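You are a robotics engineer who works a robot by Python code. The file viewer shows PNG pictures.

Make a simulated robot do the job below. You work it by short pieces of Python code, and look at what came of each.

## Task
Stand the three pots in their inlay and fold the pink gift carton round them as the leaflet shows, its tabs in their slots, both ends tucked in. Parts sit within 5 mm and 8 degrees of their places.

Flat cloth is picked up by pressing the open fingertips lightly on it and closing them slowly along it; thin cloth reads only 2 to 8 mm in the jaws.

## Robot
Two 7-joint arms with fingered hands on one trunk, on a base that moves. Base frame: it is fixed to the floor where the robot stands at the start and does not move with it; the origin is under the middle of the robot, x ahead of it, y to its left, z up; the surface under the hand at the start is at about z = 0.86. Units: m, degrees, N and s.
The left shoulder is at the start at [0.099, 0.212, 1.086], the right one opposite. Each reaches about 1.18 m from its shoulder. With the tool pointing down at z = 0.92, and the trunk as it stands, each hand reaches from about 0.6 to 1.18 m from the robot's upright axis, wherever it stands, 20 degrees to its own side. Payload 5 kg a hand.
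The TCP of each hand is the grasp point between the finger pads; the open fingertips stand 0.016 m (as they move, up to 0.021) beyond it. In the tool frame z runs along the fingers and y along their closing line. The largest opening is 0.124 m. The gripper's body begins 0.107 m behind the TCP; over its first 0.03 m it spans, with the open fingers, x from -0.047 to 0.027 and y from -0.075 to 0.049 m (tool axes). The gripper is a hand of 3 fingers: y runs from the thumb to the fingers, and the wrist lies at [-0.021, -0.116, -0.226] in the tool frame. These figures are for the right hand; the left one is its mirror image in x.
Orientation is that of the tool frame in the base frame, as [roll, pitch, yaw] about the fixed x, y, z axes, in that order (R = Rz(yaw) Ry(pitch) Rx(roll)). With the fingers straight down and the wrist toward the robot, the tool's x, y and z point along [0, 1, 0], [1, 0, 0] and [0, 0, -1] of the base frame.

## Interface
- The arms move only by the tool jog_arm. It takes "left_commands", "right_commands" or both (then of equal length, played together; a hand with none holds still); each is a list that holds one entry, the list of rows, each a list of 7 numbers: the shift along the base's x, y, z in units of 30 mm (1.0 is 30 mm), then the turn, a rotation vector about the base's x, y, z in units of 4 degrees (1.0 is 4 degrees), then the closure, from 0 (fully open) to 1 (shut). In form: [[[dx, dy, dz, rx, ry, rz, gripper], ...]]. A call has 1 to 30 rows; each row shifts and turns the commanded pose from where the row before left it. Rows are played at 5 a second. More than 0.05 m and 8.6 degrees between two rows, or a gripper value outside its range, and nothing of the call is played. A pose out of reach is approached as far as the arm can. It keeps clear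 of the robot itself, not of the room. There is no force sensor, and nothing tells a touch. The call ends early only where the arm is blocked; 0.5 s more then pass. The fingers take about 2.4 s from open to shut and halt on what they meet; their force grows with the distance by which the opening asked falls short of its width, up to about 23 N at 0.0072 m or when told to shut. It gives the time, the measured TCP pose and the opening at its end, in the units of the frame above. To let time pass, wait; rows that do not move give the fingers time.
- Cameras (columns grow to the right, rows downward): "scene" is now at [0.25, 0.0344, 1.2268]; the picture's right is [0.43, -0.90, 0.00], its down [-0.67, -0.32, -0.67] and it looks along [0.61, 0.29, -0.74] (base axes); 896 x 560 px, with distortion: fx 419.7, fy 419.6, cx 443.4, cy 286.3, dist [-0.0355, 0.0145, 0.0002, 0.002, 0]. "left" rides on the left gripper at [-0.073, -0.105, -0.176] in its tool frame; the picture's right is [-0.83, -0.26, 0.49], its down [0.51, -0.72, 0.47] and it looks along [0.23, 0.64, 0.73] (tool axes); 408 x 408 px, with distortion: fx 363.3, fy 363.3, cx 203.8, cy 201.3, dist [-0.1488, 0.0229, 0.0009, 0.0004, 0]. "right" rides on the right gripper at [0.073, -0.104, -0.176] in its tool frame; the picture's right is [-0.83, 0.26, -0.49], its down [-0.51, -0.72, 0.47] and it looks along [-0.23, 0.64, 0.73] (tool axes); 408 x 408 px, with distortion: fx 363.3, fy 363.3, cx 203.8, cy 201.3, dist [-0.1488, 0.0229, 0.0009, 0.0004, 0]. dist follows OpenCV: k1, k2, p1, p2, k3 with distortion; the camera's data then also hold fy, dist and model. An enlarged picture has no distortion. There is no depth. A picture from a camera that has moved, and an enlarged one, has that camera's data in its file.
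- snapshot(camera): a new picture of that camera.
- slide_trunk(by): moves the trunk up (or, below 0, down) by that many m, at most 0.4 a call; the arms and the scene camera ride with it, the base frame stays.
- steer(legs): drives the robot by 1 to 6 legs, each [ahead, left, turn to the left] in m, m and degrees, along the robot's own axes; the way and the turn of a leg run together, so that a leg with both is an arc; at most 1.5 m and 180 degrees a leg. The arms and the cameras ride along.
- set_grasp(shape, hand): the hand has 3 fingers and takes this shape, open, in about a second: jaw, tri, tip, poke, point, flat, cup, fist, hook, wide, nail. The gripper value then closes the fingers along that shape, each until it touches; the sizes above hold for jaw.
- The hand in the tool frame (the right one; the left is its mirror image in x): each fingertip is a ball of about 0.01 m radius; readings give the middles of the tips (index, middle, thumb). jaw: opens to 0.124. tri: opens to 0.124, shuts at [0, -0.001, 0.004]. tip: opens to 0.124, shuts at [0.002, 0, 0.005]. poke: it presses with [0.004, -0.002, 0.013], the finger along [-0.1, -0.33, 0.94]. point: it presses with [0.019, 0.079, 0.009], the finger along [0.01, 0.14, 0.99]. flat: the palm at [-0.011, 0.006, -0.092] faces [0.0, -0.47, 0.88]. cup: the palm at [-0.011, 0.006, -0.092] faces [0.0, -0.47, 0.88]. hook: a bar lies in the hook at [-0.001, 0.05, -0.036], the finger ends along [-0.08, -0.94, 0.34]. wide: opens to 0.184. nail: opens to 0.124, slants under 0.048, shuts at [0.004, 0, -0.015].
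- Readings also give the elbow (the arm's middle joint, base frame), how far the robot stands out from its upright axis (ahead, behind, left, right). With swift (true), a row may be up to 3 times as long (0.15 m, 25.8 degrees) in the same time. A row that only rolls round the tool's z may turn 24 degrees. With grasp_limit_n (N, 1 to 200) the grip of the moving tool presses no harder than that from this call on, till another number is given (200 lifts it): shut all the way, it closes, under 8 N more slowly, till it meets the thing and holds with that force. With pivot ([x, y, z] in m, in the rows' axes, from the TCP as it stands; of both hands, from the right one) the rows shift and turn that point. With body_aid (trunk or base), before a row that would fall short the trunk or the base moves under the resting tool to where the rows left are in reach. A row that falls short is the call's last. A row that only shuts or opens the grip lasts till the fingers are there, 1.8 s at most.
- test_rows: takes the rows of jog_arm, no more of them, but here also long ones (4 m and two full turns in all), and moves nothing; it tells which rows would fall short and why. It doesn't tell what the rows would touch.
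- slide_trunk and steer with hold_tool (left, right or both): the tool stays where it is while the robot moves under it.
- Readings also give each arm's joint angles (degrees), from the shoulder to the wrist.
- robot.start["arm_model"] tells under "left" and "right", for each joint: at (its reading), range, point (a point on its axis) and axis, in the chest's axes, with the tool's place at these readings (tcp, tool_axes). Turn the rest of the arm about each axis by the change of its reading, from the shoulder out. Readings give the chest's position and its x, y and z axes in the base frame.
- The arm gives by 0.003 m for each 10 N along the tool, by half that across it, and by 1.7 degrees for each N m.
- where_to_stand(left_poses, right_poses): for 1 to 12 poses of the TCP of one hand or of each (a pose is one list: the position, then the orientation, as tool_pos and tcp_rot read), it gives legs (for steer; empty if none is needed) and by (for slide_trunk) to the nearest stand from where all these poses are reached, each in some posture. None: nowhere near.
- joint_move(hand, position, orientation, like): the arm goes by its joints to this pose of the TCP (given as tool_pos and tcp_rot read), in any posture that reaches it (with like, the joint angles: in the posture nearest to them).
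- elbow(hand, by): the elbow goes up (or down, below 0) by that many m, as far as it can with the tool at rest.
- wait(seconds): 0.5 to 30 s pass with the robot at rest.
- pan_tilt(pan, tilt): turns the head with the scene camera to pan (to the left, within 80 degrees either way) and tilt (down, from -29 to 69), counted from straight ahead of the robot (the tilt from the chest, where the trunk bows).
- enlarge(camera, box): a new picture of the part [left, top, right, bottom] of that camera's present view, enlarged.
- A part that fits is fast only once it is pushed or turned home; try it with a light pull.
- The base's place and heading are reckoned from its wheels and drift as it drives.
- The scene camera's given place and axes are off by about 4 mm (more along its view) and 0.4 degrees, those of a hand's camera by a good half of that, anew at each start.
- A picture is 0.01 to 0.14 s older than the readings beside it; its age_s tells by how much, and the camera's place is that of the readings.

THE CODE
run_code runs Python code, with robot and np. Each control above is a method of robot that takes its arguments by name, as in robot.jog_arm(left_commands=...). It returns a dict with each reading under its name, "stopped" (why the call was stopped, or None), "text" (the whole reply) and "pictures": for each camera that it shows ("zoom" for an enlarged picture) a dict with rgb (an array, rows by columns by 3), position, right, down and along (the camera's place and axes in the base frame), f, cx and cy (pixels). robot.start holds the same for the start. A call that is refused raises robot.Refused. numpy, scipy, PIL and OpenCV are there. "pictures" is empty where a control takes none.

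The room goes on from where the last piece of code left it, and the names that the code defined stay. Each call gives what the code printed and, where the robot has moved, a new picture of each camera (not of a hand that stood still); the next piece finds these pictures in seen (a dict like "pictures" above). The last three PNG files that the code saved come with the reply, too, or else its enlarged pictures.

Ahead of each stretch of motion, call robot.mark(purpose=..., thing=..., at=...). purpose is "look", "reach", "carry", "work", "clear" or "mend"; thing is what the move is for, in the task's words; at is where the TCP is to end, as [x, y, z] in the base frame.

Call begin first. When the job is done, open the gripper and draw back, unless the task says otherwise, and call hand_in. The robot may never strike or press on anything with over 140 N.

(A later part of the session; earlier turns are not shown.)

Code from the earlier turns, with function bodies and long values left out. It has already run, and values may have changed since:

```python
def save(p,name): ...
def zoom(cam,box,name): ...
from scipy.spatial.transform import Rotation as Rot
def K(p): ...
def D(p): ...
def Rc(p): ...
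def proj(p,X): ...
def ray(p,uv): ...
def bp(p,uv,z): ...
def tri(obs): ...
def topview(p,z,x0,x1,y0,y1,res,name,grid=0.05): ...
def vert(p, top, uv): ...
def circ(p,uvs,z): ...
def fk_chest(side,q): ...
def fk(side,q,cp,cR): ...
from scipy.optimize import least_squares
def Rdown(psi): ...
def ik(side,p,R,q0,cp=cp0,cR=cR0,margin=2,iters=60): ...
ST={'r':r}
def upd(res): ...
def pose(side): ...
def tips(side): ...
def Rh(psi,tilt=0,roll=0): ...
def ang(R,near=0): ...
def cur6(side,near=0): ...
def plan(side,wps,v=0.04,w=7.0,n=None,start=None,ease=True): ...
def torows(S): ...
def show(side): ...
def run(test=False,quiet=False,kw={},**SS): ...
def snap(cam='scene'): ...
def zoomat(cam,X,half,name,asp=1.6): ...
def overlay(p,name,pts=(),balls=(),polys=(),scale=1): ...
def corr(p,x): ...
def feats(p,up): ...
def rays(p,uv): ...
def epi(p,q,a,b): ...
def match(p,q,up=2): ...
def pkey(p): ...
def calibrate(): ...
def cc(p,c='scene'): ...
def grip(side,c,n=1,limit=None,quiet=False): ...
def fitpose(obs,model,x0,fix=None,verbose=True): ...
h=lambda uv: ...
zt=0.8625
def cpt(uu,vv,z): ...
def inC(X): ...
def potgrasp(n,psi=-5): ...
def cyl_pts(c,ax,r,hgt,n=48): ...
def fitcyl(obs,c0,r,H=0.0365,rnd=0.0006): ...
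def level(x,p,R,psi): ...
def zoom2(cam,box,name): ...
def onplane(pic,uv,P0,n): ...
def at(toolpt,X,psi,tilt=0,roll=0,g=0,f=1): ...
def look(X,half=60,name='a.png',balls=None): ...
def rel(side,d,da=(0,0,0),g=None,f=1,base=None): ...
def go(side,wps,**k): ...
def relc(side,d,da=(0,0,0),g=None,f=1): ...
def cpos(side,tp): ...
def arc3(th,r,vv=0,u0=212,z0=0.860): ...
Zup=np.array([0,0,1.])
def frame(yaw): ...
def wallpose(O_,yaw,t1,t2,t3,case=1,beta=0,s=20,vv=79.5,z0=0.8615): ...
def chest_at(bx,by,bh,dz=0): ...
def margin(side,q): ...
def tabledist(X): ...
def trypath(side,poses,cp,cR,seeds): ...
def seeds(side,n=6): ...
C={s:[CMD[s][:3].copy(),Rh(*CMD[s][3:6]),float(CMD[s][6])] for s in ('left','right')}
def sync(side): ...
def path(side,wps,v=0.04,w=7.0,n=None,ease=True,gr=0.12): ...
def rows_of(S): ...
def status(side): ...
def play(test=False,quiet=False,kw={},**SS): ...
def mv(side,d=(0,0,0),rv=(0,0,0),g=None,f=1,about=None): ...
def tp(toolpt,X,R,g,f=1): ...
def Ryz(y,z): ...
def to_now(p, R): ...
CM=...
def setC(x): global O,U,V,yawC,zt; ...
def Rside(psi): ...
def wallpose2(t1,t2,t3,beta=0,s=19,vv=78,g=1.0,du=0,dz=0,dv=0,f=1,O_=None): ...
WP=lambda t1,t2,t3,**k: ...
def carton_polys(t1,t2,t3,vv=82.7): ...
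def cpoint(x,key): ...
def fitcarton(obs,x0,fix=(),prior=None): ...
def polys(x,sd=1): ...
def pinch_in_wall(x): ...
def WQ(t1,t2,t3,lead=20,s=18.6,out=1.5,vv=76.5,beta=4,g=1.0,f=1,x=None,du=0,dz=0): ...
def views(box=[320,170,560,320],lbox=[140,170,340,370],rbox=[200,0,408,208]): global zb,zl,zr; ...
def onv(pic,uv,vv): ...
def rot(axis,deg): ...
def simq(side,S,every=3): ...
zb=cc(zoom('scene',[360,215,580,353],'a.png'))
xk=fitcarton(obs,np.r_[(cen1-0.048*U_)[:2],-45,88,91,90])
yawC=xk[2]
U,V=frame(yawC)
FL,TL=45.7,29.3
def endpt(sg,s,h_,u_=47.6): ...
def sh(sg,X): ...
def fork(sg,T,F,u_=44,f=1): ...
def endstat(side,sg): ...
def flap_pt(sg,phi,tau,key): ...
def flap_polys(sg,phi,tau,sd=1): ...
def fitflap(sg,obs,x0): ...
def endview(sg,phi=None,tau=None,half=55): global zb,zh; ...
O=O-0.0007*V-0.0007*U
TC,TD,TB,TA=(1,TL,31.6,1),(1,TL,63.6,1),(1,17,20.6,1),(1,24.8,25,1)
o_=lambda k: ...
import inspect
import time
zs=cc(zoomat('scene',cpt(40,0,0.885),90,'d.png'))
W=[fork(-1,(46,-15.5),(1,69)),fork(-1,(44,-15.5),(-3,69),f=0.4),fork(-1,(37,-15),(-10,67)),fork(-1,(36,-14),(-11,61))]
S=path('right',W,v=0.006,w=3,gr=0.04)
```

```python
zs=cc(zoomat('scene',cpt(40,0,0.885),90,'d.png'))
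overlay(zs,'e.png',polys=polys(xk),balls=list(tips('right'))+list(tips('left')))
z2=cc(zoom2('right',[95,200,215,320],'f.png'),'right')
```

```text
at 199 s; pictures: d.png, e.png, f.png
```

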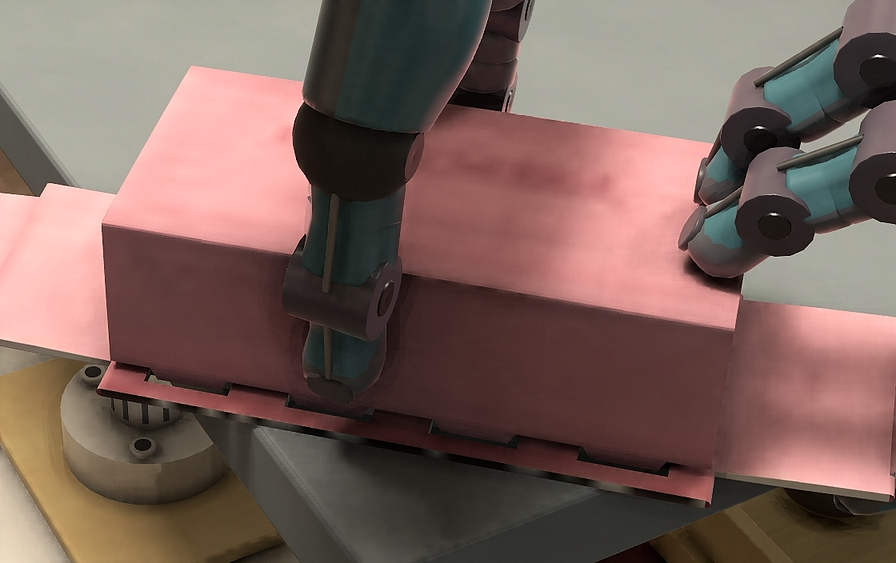

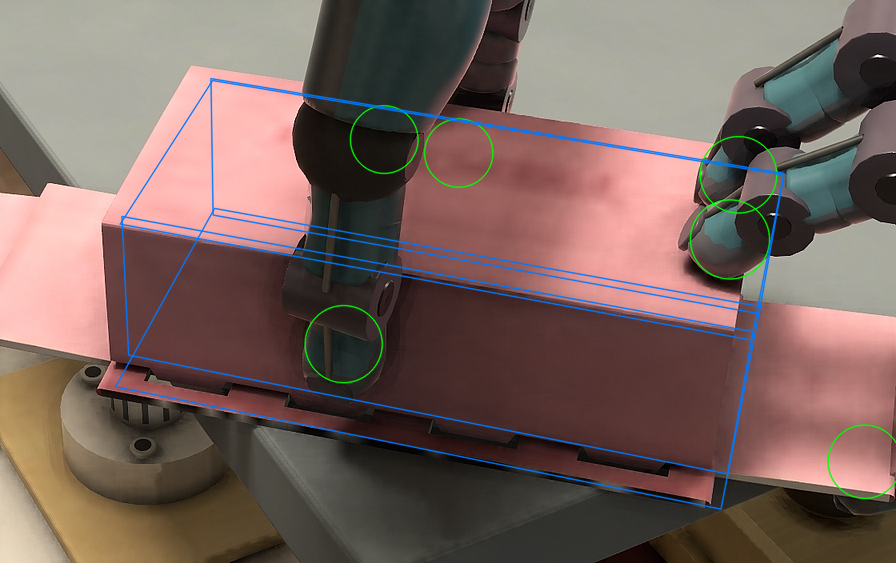

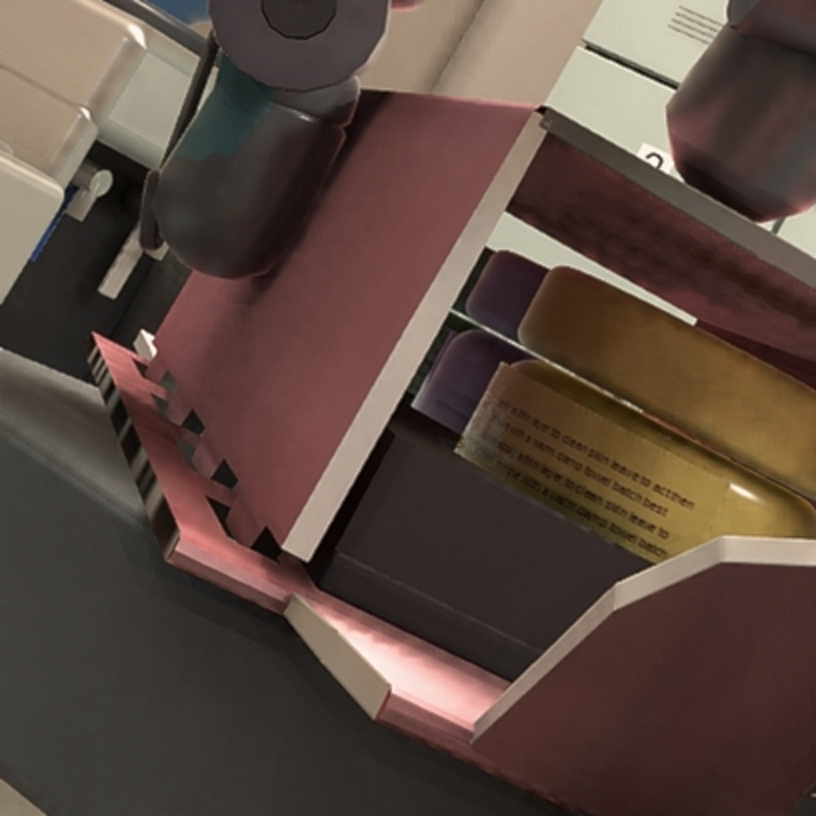

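```python
print({k:(CM[k]*1000).round(1).tolist() for k in CM})
def bpt(x,key):
    # x: du,dv,dz(mm), rU,rV,rZ(deg), t1,t2,t3
    P=cpoint([O[0],O[1],yawC,*x[6:9]],key); c=cpt(47.6,0,zt-0.0015)
    R=Rot.from_rotvec(np.radians(x[3]*U+x[4]*V+x[5]*Zup)).as_matrix()
    return c+R@(P-c)+(x[0]*U+x[1]*V+x[2]*Zup)/1000
def fitbox(obs,x0=(0,0,0,0,0,0,88.2,89.7,90.4),wt=(.02,.02,.02,.05,.05,.05,.02,.02,.02)):
    x0=np.array(x0,float)
    def f(x):
        out=[]
        for p,k,uv in obs:
            d=ray(p,uv); v_=bpt(x,k)-p['position']; out.append((v_-d*(v_@d))*1000)
        return np.r_[np.concatenate(out),(x-x0)*np.array(wt)]
    s=least_squares(f,x0); x=s.x
    xx=[O[0],O[1],yawC,*x[6:9]]; wb=inC(cpoint(xx,(3,47,0,0)))
    print('du,dv,dz',x[:3].round(1),'rU,rV,rZ',x[3:6].round(2),'angles',x[6:].round(1),'wall bottom u %.1f above base top %.1f'%(wb[0],wb[2]-zt*1000),'res',np.linalg.norm(s.fun[:-9].reshape(-1,3),axis=1).round(1)); return x
obs=[(zs,'lipL',(97,388)),(zs,'lipR',(710,502)),(zs,(2,77,83,-1),(103,222)),(zs,(2,77,-83,-1),(735,328)),(zs,(2,0,83,-1),(191,66)),(zs,(3,47,83,-1),(111,361)),(zs,(3,47,-83,-1),(714,467)),
(zb,(0,83.3,-83,1),(254,174)),(zb,(0,11.8,-83,1),(208,453)),
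(z2,'lipL',h((93,333))),(z2,'lipR',h((178,537))),(z2,(2,77,-83,-1),h((546,107))),(z2,(3,47,-83,-1),h((281,549))),(z2,(0,11.8,-83,1),h((293,595)))]
xb=fitbox(obs)
```

```text
{'lipL': [0.0, 83.0, 0.0], 'lipR': [0.0, -83.0, 0.0], 'fLr': [11.8, 83.0, 0.0], 'fLf': [11.8, 128.7, 0.0], 'fLb': [83.3, 128.7, 0.0], 'fLbr': [83.3, 83.0, 0.0], 'fRr': [11.8, -83.0, 0.0], 'fRf': [11.8, -128.7, 0.0], 'fRb': [83.3, -128.7, 0.0], 'fRbr': [83.3, -83.0, 0.0], 'tLc': [31.6, 158.0, 0.0], 'tLd': [63.6, 158.0, 0.0], 'tRc': [31.6, -158.0, 0.0], 'tRd': [63.6, -158.0, 0.0], 'endL': [258.5, 82.5, 0.0], 'endR': [258.5, -82.5, 0.0], 'h1L': [86.0, 83.0, 0.0], 'h1R': [86.0, -83.0, 0.0], 's1a': [6.2, 72.0, 0.0], 's1b': [11.7, 72.0, 0.0], 's1c': [11.7, 48.0, 0.0], 's1d': [6.2, 48.0, 0.0], 's2a': [6.2, 32.0, 0.0], 's2b': [11.7, 32.0, 0.0], 's2c': [11.7, 8.0, 0.0], 's2d': [6.2, 8.0, 0.0], 's3a': [6.2, -8.0, 0.0], 's3b': [11.7, -8.0, 0.0], 's3c': [11.7, -32.0, 0.0], 's3d': [6.2, -32.0, 0.0], 's4a': [6.2, -48.0, 0.0], 's4b': [11.7, -48.0, 0.0], 's4c': [11.7, -72.0, 0.0], 's4d': [6.2, -72.0, 0.0]}
du,dv,dz [0.1 5.1 1.7] rU,rV,rZ [-0.17 -1.19  1.11] angles [88.  90.6 91.8] wall bottom u 11.1 above base top 1.8 res [0.6 0.4 1.1 0.9 0.4 0.3 0.9 0.3 0.5 0.7 0.3 0.6 1.3 0.3]
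at 199 s; pictures: none, as the robot has not moved
```

```python
z3=cc(zoomat('scene',cpt(9,-52,zt),28,'d.png'))
z4=cc(zoomat('scene',cpt(9,62,zt),28,'e.png'))
z5=cc(zoom2('right',[100,240,165,305],'f.png'),'right')
```

```text
at 199 s; pictures: d.png, e.png, f.png
```

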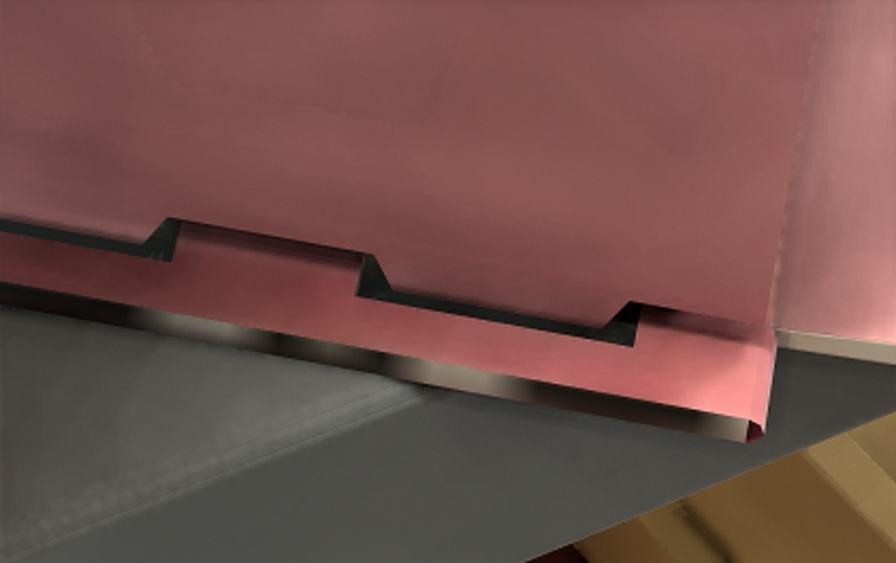

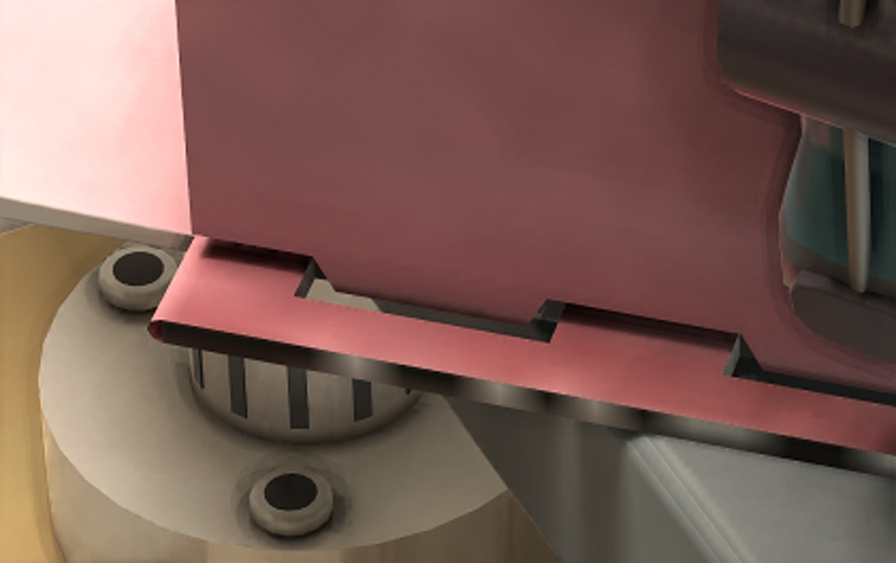

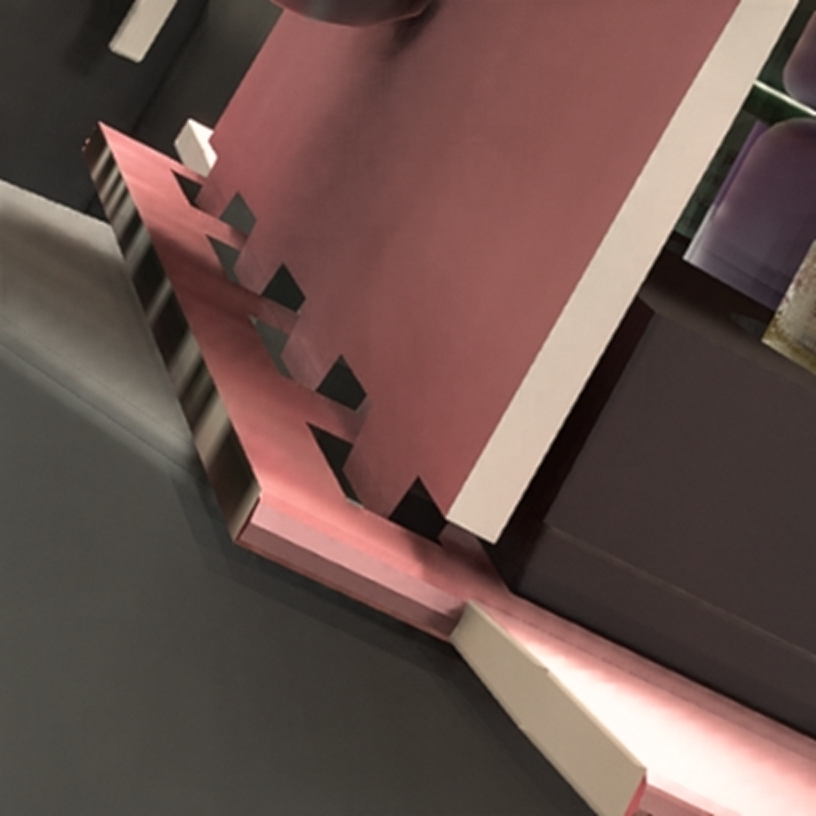

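```python
SR=path('right',[mv('right',d=[0,0,-0.0045])],n=4)
SL=path('left',[mv('left',d=[0,0,-0.004])],n=4)
print(SR[-1][0]-SR[0][0],SL[-1][0]-SL[0][0],SR[-1][2],SL[-1][2],SL[0][2])
robot.mark(purpose='mend',thing='carton tabs',at=SR[-1][0].tolist())
play(right=SR,left=SL)
time.sleep(0.4)
endstat('right',-1)
zb=cc(zoomat('scene',endpt(-1,28,25,35),55,'a.png'))
zs=cc(zoomat('scene',cpt(40,0,0.885),90,'d.png'))
z2=cc(zoom2('right',[95,195,215,315],'f.png'),'right')
```

```text
[ 0.      0.     -0.0045] [ 0.     0.    -0.004] 0.4516356847084055 1.0 1.0
right tcp [0.4161 0.5994 0.8841] err mm [-0.7  0.   1.7] deg [-0.1 -0.1  0. ] gap 0.0688 q [62.2, 48.9, -26.8, 107.3, 139.6, -45.1, -75.0]
   tips tool [[0.0088, 0.0447, 0.0054], [-0.0154, 0.0446, 0.0053], [-0.0006, -0.044, 0.0029]] carton [[34.5, -71.3, 919.6], [58.7, -71.5, 919.6], [44.2, -119.3, 844.9]]
left tcp [0.5049 0.6766 0.8923] err mm [ 1.5 -0.   1.8] deg [0.2 0.2 0.2] gap 0.0735 q [129.3, 37.8, -89.5, 116.1, 59.5, -75.8, 68.2]
   tips tool [[-0.0078, 0.0424, 0.0047], [0.0151, 0.0435, 0.0054], [0.001, -0.0525, 0.0042]] carton [[96.1, 9.7, 887.4], [97.6, 32.6, 886.7], [1.4, 20.0, 888.4]]
right index,middle,thumb (s,h,u) [[-11.7, 58.9, 34.5], [-11.5, 58.9, 58.7], [36.3, -15.8, 44.2]] a 58.9
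at 200 s; pictures: scene, right, a.png, d.png, f.png
```

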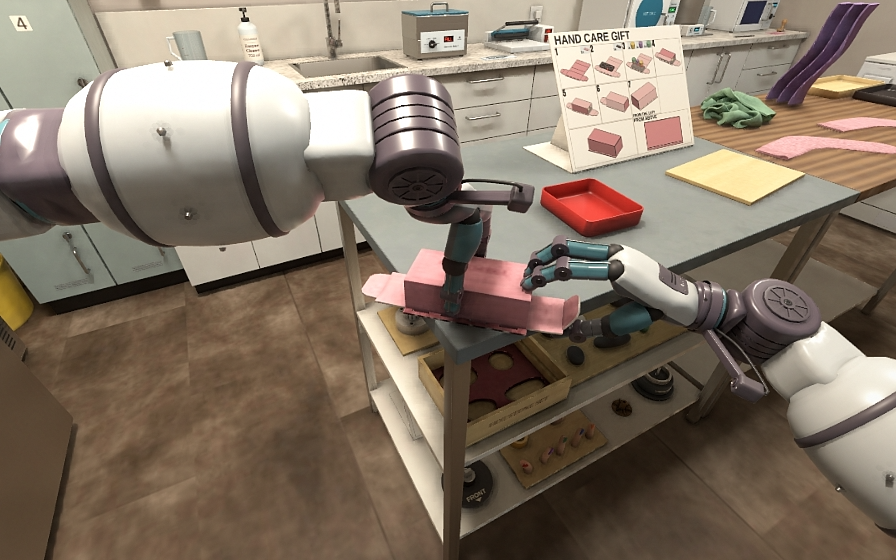

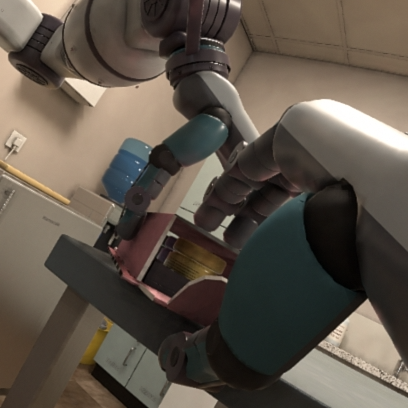

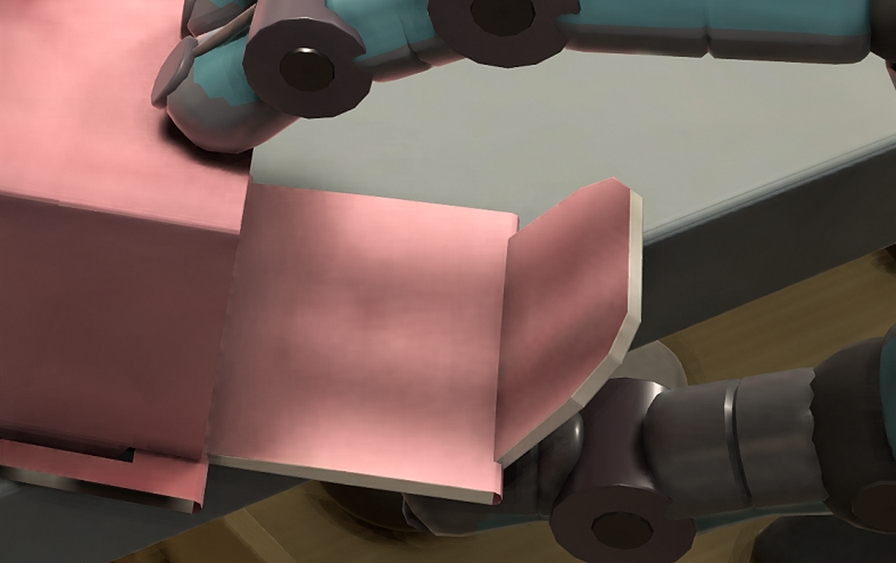

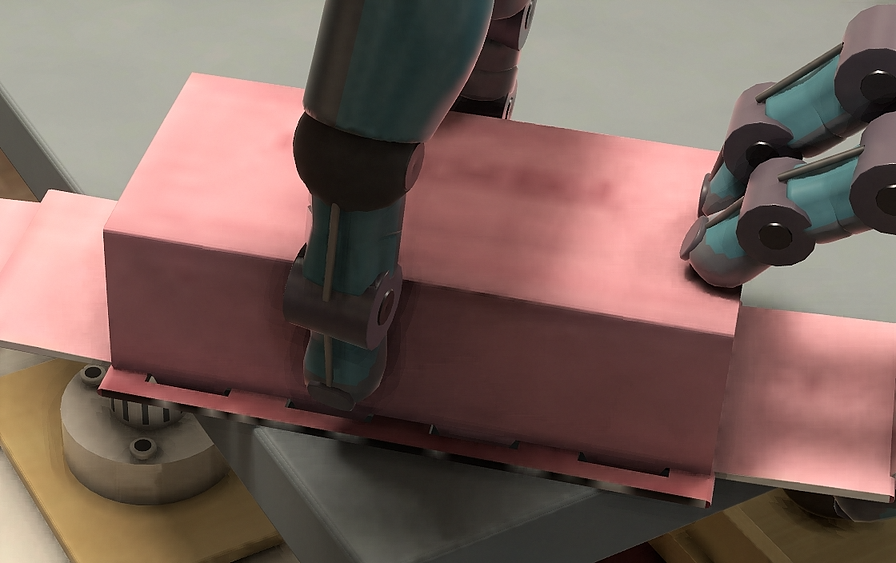

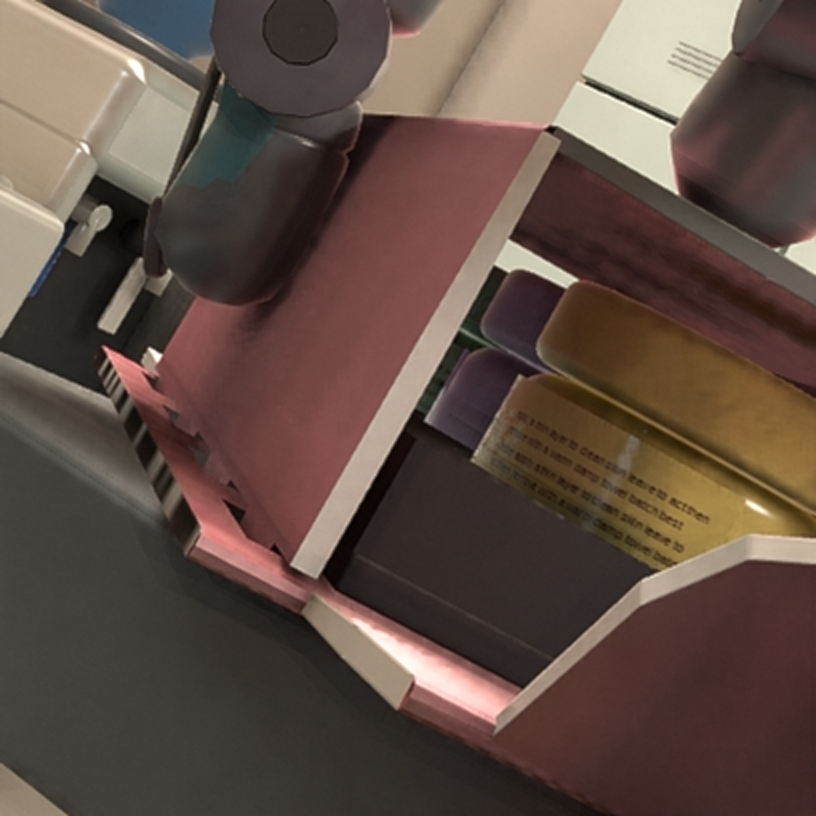

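```python
obs=[(zs,'lipL',(98,388)),(zs,'lipR',(711,502)),(zs,(2,77,83,-1),(104,229)),(zs,(2,77,-83,-1),(734,335)),(zs,(2,0,83,-1),(192,72)),(zs,(3,47,83,-1),(112,366)),(zs,(3,47,-83,-1),(714,475)),
(zb,(0,83.3,-83,1),(253,184)),(zb,(0,11.8,-83,1),(209,455)),
(z2,'lipL',h((104,347))),(z2,'lipR',h((196,537))),(z2,(2,77,-83,-1),h((552,125))),(z2,(3,47,-83,-1),h((291,566))),(z2,(0,11.8,-83,1),h((311,594)))]
xb=fitbox(obs)
def setframe(xb):
    global O,yawC,U,V,xk
    x=xb.copy(); x[2:5]=0
    On=bpt(x,(0,0,0,0)); yawC=yawC+x[5]; O=np.array([On[0],On[1],0]); U,V=frame(yawC); xk=np.array([O[0],O[1],yawC,*xb[6:9]]); print(O,yawC)
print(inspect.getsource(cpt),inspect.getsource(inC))
```

```text
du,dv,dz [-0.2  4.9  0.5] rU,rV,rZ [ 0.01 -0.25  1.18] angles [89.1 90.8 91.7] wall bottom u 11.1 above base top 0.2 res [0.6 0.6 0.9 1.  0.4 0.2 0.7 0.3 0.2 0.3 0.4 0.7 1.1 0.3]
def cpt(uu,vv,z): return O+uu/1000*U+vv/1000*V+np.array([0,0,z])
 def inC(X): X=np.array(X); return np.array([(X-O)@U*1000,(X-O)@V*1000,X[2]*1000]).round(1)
at 200 s; pictures: none, as the robot has not moved
```

```python
setframe(xb)
endstat('right',-1)
def Tflap(phi,lf,r=11.0): p=np.radians(phi); return (lf*np.cos(p)+r*np.sin(p),lf*np.sin(p)-r*np.cos(p))
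F0=(-6.5,57.5)
W=[fork(-1,Tflap(2,40),F0),fork(-1,Tflap(18,39),F0),fork(-1,Tflap(34,39),F0)]
for w_ in W: print(ang(w_[1]).round(1),round(w_[2],3),(w_[0]-C['right'][0]).round(4))
S=path('right',W,v=0.005,w=3,gr=0.04); print(len(S))
W2=W+[fork(-1,Tflap(40,41),(8,74)),fork(-1,Tflap(46,42),(31,77)),fork(-1,Tflap(47,42),(30,70)),fork(-1,Tflap(47,42),(18,63.5)),fork(-1,Tflap(47,42),(13,55))]
for w_ in W2[3:]: print(ang(w_[1]).round(1),round(w_[2],3))
play(test=True,right=path('right',W2,v=0.01,w=5,gr=0.06))
```

```text
[0.4561 0.7039 0.    ] -42.75171626647115
right index,middle,thumb (s,h,u) [[-7.0, 58.9, 33.2], [-6.4, 58.9, 57.4], [41.1, -15.8, 41.9]] a 58.9
[ 47.2 -56.1  -0. ] 0.505 [ 0.0018 -0.0009  0.0051]
[ 47.2 -51.1   0. ] 0.576 [ 0.0019 -0.0008  0.0109]
[ 47.2 -46.2  -0. ] 0.653 [0.0028 0.0002 0.0167]
9
[ 47.2 -62.8   0. ] 0.651
[ 47.2 -85.2   0. ] 0.724
[ 47.2 -83.7   0. ] 0.784
[ 47.2 -67.    0. ] 0.807
[ 47.2 -55.5   0. ] 0.846
20 rows: every row is in reach
right fingertips at the last pose, as now bent (base frame): [[0.426, 0.621, 0.937], [0.444, 0.604, 0.937], [0.397, 0.577, 0.865]]
at 200 s; pictures: scene
```

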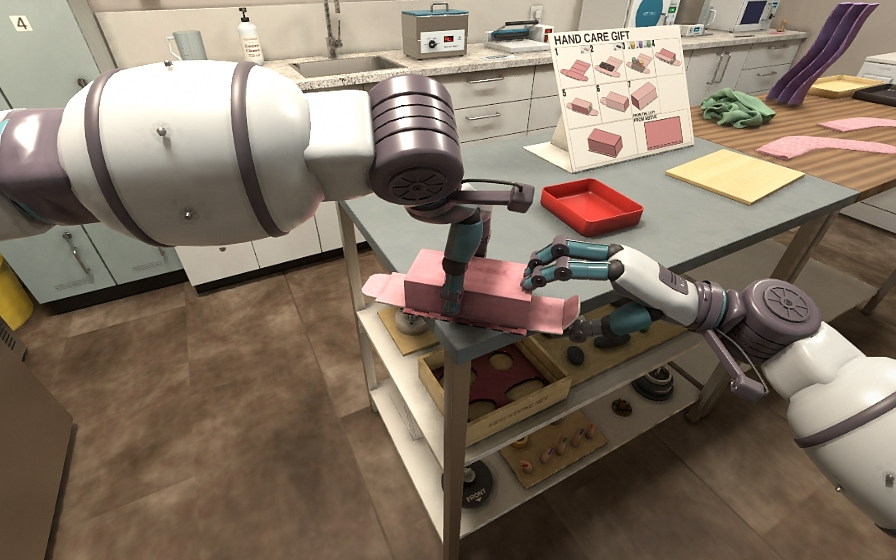

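```python
W=[fork(-1,Tflap(2,40),(-6.5,57.5),42.5),fork(-1,Tflap(18,39),(-7.3,57.8),42.5),fork(-1,Tflap(34,39),(-8,58),42.5)]
S=path('right',W,v=0.005,w=3,gr=0.04); print(len(S))
robot.mark(purpose='work',thing='right end flap',at=W[-1][0].tolist())
play(right=S)
time.sleep(0.4)
endstat('right',-1); status('left'); endview(-1,34,58)
```

```text
8
right tcp [0.4183 0.6033 0.9009] err mm [-0.7  2.2  1.5] deg [-0.1 -0.2 -0. ] gap 0.0408 q [74.5, 54.4, -36.3, 109.6, 128.6, -45.3, -59.6]
   tips tool [[0.0088, 0.0292, 0.0043], [-0.0155, 0.0319, 0.0057], [0.0003, -0.0238, 0.0029]] carton [[31.7, -76.0, 918.7], [56.0, -73.1, 919.8], [40.3, -114.1, 881.9]]
right index,middle,thumb (s,h,u) [[-7.0, 58.0, 31.7], [-9.9, 59.1, 56.0], [31.1, 21.2, 40.3]] a 45.6
left tcp [0.5047 0.6765 0.8923] err mm [ 1.3 -0.1  1.8] deg [0.  0.  0.3] gap 0.0731 q [129.3, 37.8, -89.5, 116.2, 59.4, -75.8, 68.3]
   tips tool [[-0.0078, 0.0424, 0.0047], [0.0151, 0.0435, 0.0054], [0.0006, -0.0517, 0.0031]] carton [[96.4, 3.7, 887.6], [98.3, 26.5, 886.9], [2.6, 15.3, 889.2]]
at 202 s; pictures: scene, right, a.png, b.png, c.png
```

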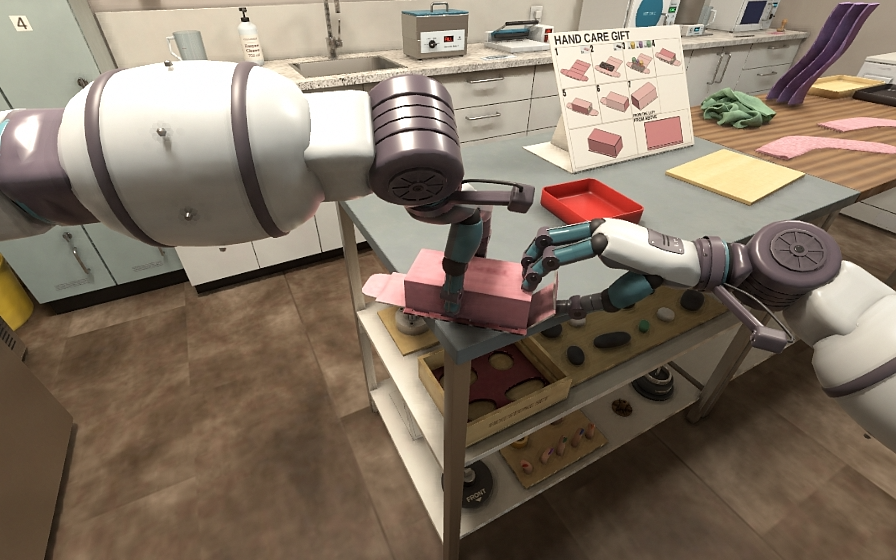

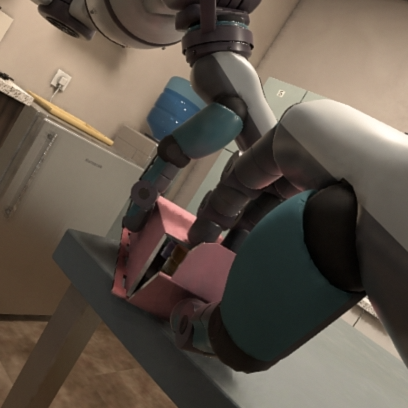

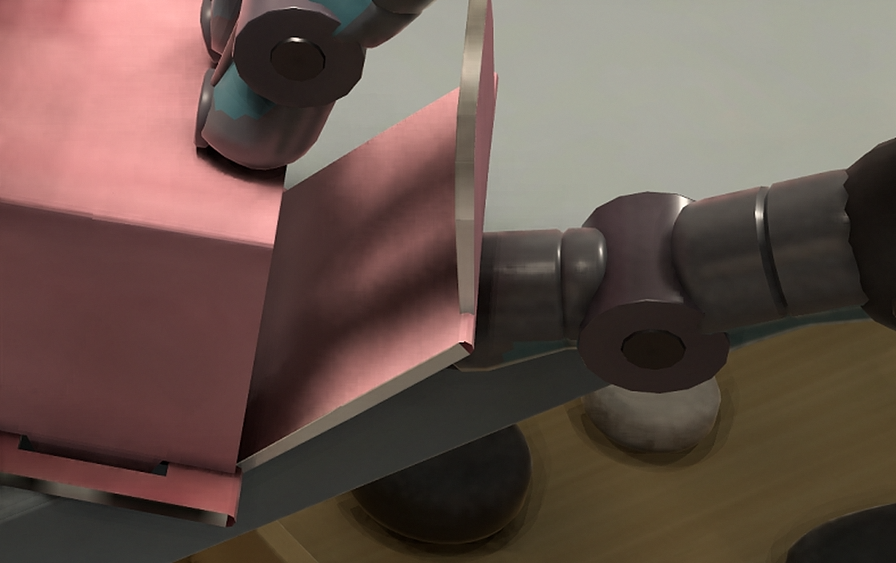

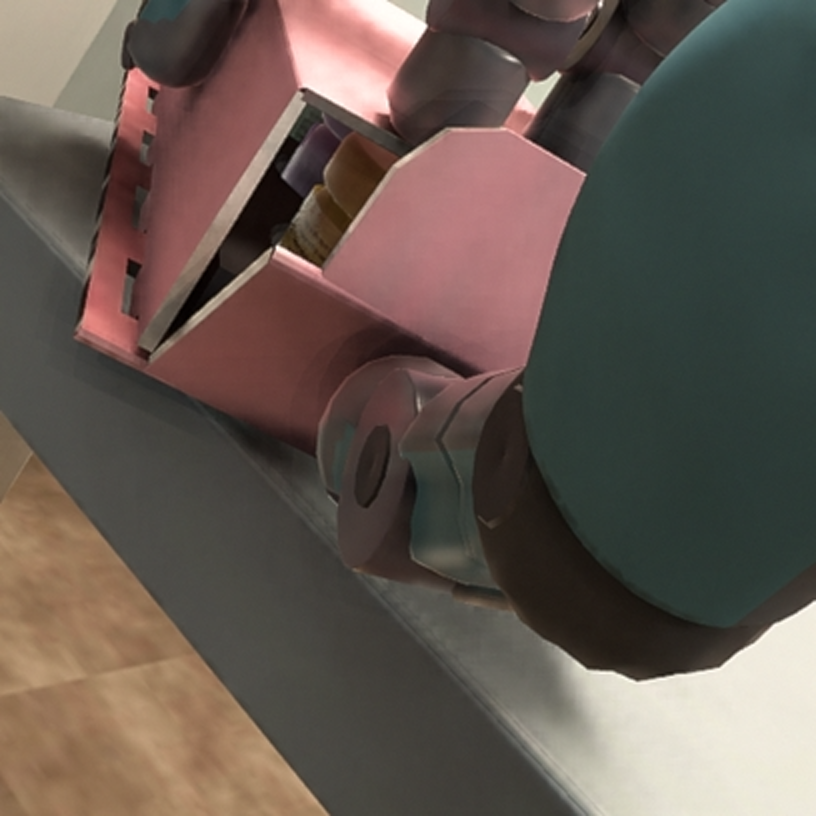

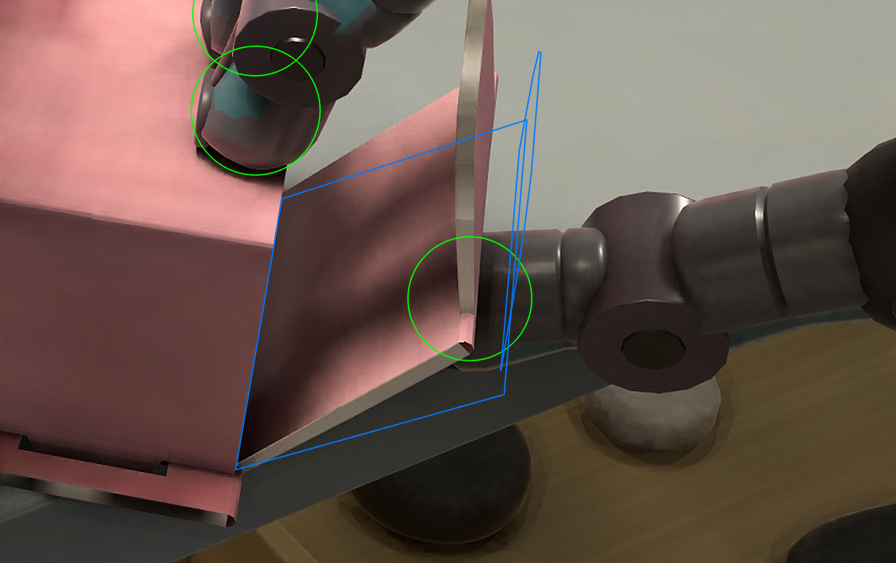

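```python
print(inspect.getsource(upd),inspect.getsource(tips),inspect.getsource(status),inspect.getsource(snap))
r=robot.snapshot(camera='scene'); print([k for k in r.keys()]); print(r['text'][:600])
print(ST['r']['text'][:2500])
```

```text
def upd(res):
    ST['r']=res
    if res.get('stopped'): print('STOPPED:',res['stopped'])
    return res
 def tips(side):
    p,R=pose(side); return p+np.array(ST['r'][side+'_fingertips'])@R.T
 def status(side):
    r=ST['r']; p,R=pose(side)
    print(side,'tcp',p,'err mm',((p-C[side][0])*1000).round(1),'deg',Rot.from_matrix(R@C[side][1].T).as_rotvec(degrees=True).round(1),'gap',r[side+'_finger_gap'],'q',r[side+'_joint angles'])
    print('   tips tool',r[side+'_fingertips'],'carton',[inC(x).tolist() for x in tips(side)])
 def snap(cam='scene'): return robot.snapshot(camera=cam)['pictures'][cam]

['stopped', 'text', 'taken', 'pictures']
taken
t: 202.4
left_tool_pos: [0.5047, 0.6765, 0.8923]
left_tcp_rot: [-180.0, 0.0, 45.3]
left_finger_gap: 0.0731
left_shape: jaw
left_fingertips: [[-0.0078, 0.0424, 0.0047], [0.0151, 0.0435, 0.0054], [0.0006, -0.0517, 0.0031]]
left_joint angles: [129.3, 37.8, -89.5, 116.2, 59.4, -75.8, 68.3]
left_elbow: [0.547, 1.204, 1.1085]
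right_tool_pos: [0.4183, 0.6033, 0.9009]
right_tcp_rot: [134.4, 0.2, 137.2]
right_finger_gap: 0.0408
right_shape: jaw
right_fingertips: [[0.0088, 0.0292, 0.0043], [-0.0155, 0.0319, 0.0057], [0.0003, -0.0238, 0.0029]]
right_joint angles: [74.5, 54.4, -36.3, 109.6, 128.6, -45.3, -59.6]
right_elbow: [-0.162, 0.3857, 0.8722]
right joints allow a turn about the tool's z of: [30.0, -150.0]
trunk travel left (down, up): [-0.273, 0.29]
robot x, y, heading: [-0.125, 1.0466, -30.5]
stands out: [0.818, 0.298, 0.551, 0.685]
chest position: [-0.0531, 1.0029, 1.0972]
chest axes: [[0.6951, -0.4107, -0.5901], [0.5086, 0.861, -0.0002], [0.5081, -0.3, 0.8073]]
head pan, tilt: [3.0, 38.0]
at 202 s; pictures: none, as the robot has not moved
```

```python
upd(robot.wait(seconds=0.5)); status('right'); endstat('right',-1)
def endview(sg,phi=None,tau=None,half=62,c0=(22,38,35)):
    global zb,zh
    side='right' if sg<0 else 'left'
    zb=cc(zoomat('scene',endpt(sg,*c0),half,'a.png'))
    p=snap(side); c=proj(cc(p,side),endpt(sg,20,35,40)); c=np.clip(c,95,313).astype(int)
    zh=cc(zoom2(side,[int(c[0]-95),int(c[1]-95),int(c[0]+95),int(c[1]+95)],'b.png'),side)
    if phi is not None: overlay(zb,'c.png',polys=flap_polys(sg,phi,tau),balls=tips(side))
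endview(-1,48,56)
```

```text
right tcp [0.4172 0.6008 0.9018] err mm [-1.8 -0.3  2.4] deg [-0.1 -0.2 -0. ] gap 0.0398 q [74.5, 54.5, -36.3, 109.6, 128.7, -45.3, -59.6]
   tips tool [[0.0087, 0.0296, 0.0053], [-0.0155, 0.0325, 0.0049], [-0.0004, -0.0291, 0.0031]] carton [[32.7, -77.6, 919.2], [56.9, -75.9, 921.6], [41.9, -120.2, 878.8]]
right index,middle,thumb (s,h,u) [[-5.4, 58.5, 32.7], [-7.1, 60.9, 56.9], [37.2, 18.1, 41.9]] a 45.6
at 203 s; pictures: scene, a.png, b.png, c.png
```

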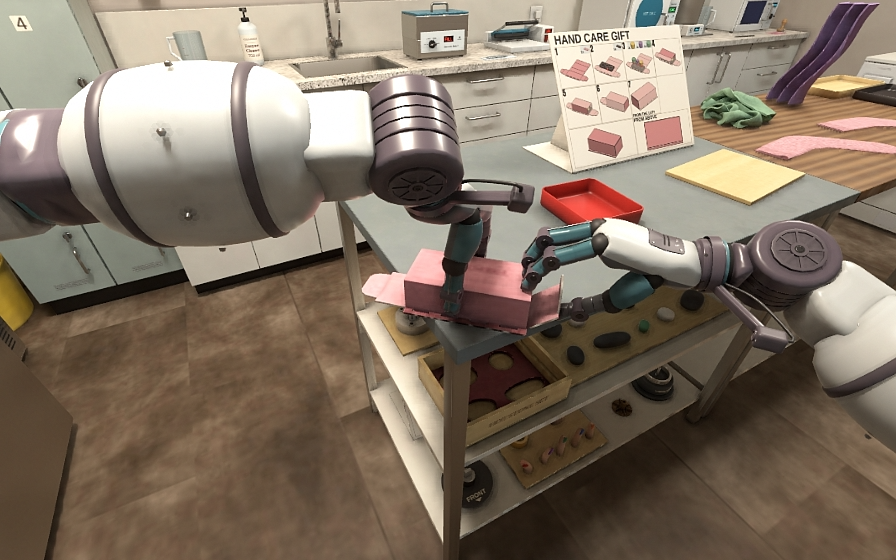

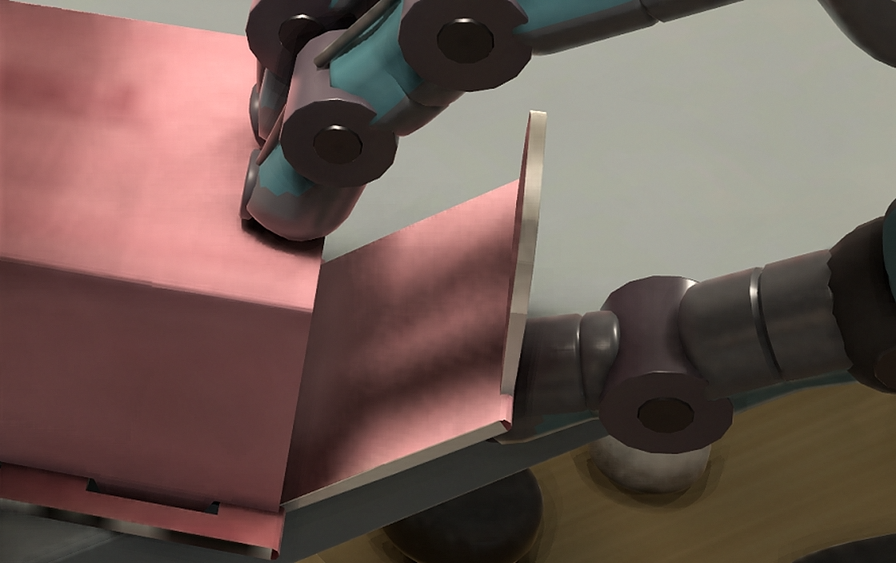

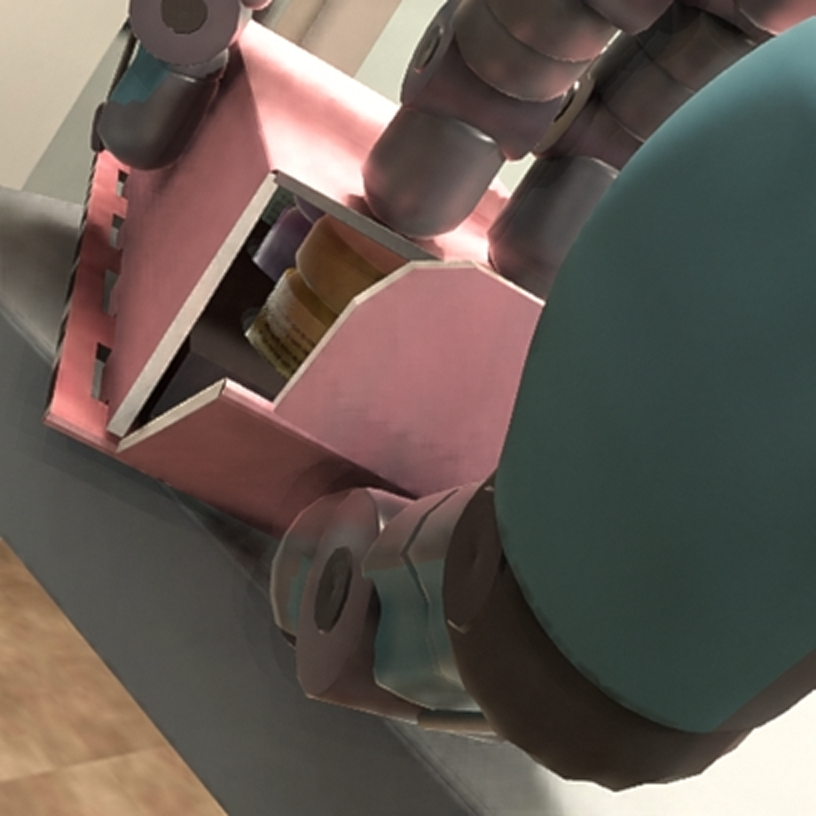

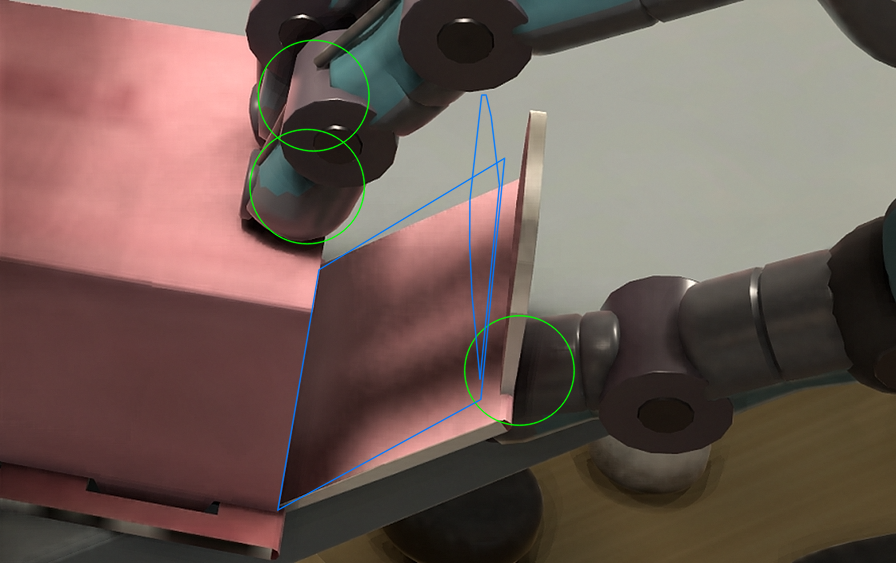

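```python
fitflap(-1,[(zb,(0,FL,11.8,1),(503,421)),(zh,o_(TC),h((413,264))),(zh,o_(TB),h((355,304))),(zh,o_((0,FL,11.8)),h((226,388)))],[39,52])
W=[fork(-1,Tflap(40,40),(-3,70),43),fork(-1,Tflap(43,41),(14,78),43.5),fork(-1,Tflap(47,42),(32,77.5))]
for w_ in W: print(ang(w_[1]).round(1),round(w_[2],3))
S=path('right',W,v=0.008,w=4.5,gr=0.04); print(len(S))
play(test=True,right=S)
robot.mark(purpose='work',thing='right end tongue',at=W[-1][0].tolist())
play(right=S)
time.sleep(0.4)
endstat('right',-1); endview(-1,47,52)
```

```text
flap 40.0 tongue 93.3 tip [14.9 50.7 47.6] res [0.4 1.3 3.8 1. ]
[ 47.2 -53.6  -0. ] 0.628
[ 47.2 -69.4  -0. ] 0.66
[ 47.2 -86.6  -0. ] 0.726
13
12 rows: every row is in reach
right fingertips at the last pose, as now bent (base frame): [[0.403, 0.597, 0.943], [0.421, 0.581, 0.945], [0.406, 0.587, 0.882]]
right tcp [0.4057 0.5867 0.9126] err mm [-0.3  1.8  0.6] deg [-0.2 -0.1 -0.2] gap 0.0365 q [50.8, 25.1, -4.9, 100.8, 144.8, -60.3, -82.2]
   tips tool [[0.0094, 0.0247, 0.0039], [-0.0152, 0.0262, 0.004], [0.0009, -0.0245, 0.0036]] carton [[33.1, -114.8, 937.0], [57.7, -114.7, 938.6], [41.7, -118.1, 887.9]]
right index,middle,thumb (s,h,u) [[31.8, 76.3, 33.1], [31.7, 77.9, 57.7], [35.1, 27.2, 41.7]] a 86.5
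at 206 s; pictures: scene, right, a.png, b.png, c.png
```

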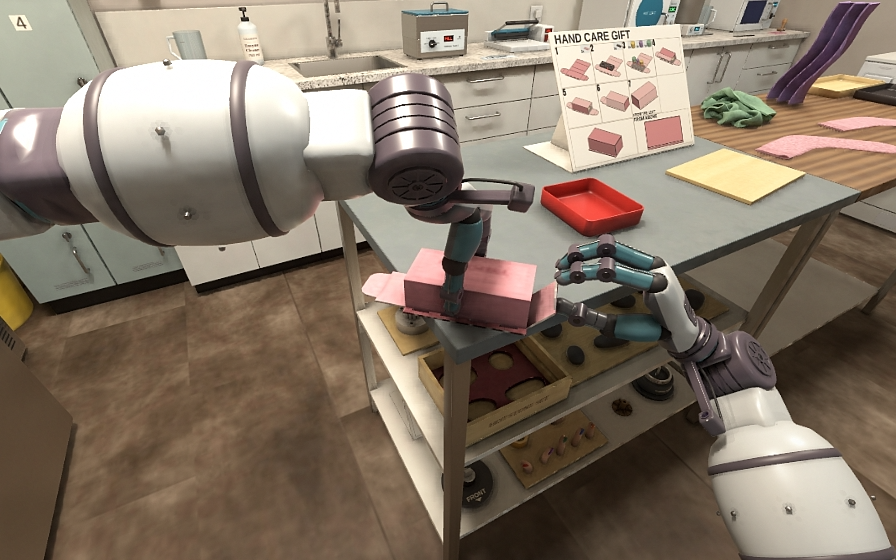

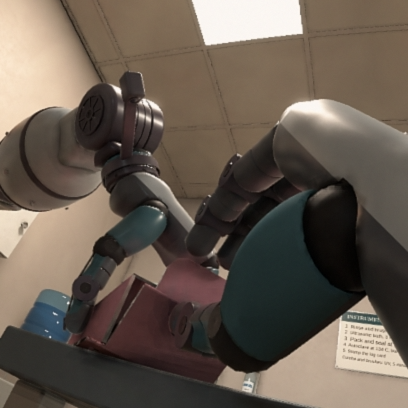

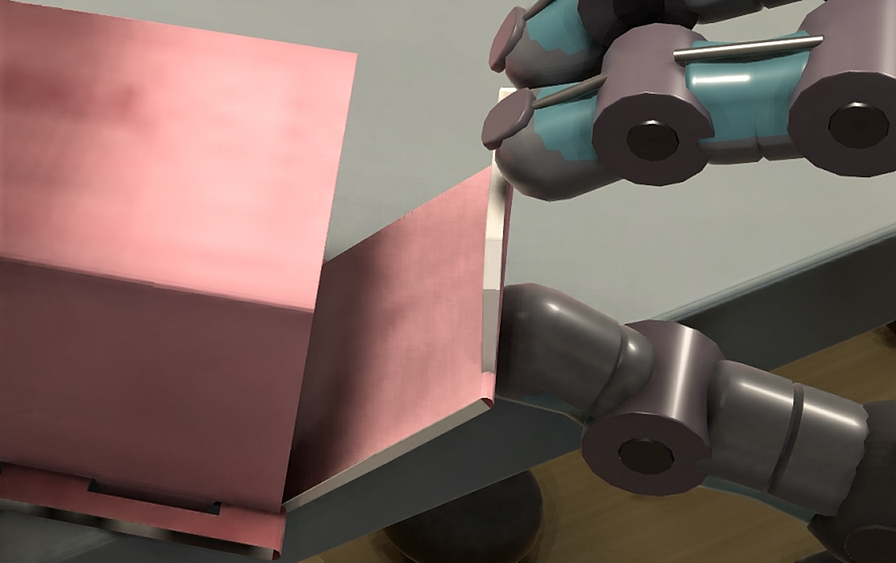

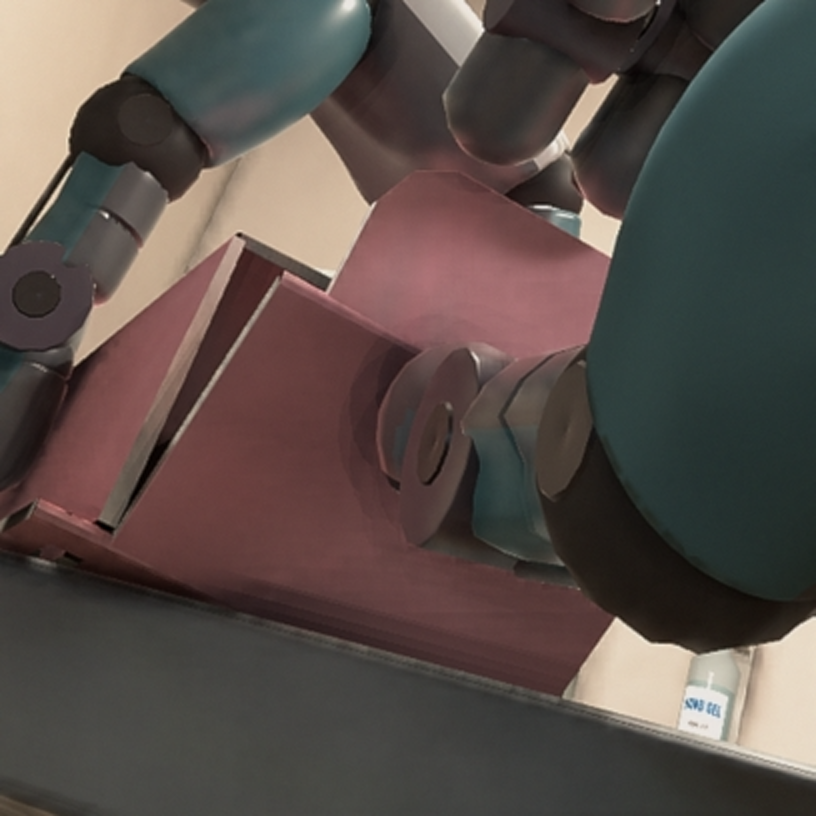

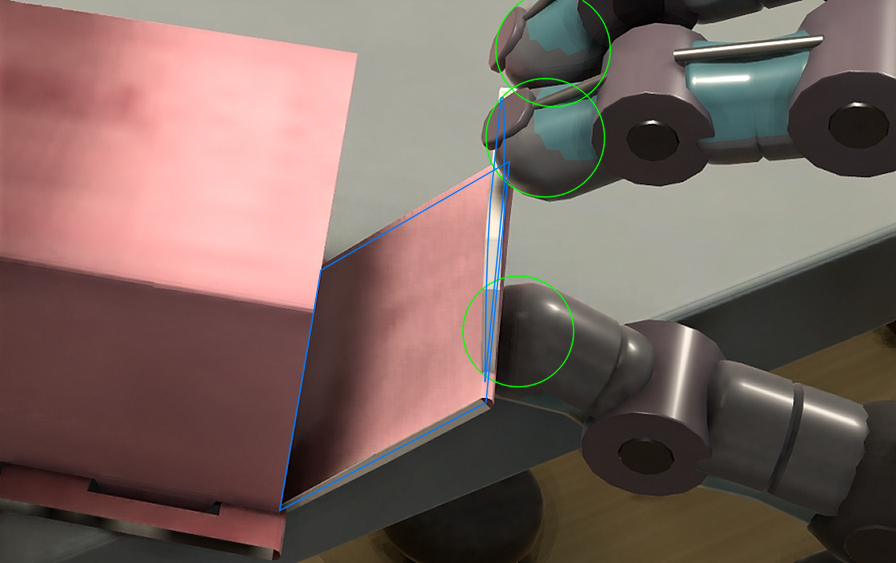

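```python
T_=(36.3,22.3)
W=[fork(-1,(36.7,23),(33,71)),fork(-1,T_,(24.5,68.5)),fork(-1,T_,(17.5,64.7)),fork(-1,T_,(13.5,59))]
for w_ in W: print(ang(w_[1]).round(1),round(w_[2],3))
S=path('right',W,v=0.005,w=3.5,gr=0.03); print(len(S))
robot.mark(purpose='work',thing='right end tongue',at=W[-1][0].tolist())
play(right=S)
time.sleep(0.4)
endstat('right',-1); endview(-1,47,98)
```

```text
[ 47.2 -87.4   0. ] 0.777
[ 47.2 -77.5   0. ] 0.781
[ 47.2 -67.9  -0. ] 0.791
[ 47.2 -60.1  -0. ] 0.817
13
right tcp [0.4118 0.5925 0.9045] err mm [-1.2  0.   0.5] deg [-0.2 -0.2  0.5] gap 0.0267 q [58.6, 39.5, -14.0, 106.7, 127.7, -55.0, -64.7]
   tips tool [[0.0097, 0.0205, 0.0038], [-0.0149, 0.0229, 0.004], [0.001, -0.0188, 0.0027]] carton [[33.2, -98.4, 920.3], [57.8, -96.8, 922.4], [42.2, -118.9, 886.9]]
right index,middle,thumb (s,h,u) [[15.4, 59.6, 33.2], [13.8, 61.7, 57.8], [35.9, 26.2, 42.2]] a 60.1
at 209 s; pictures: scene, right, a.png, b.png, c.png
```

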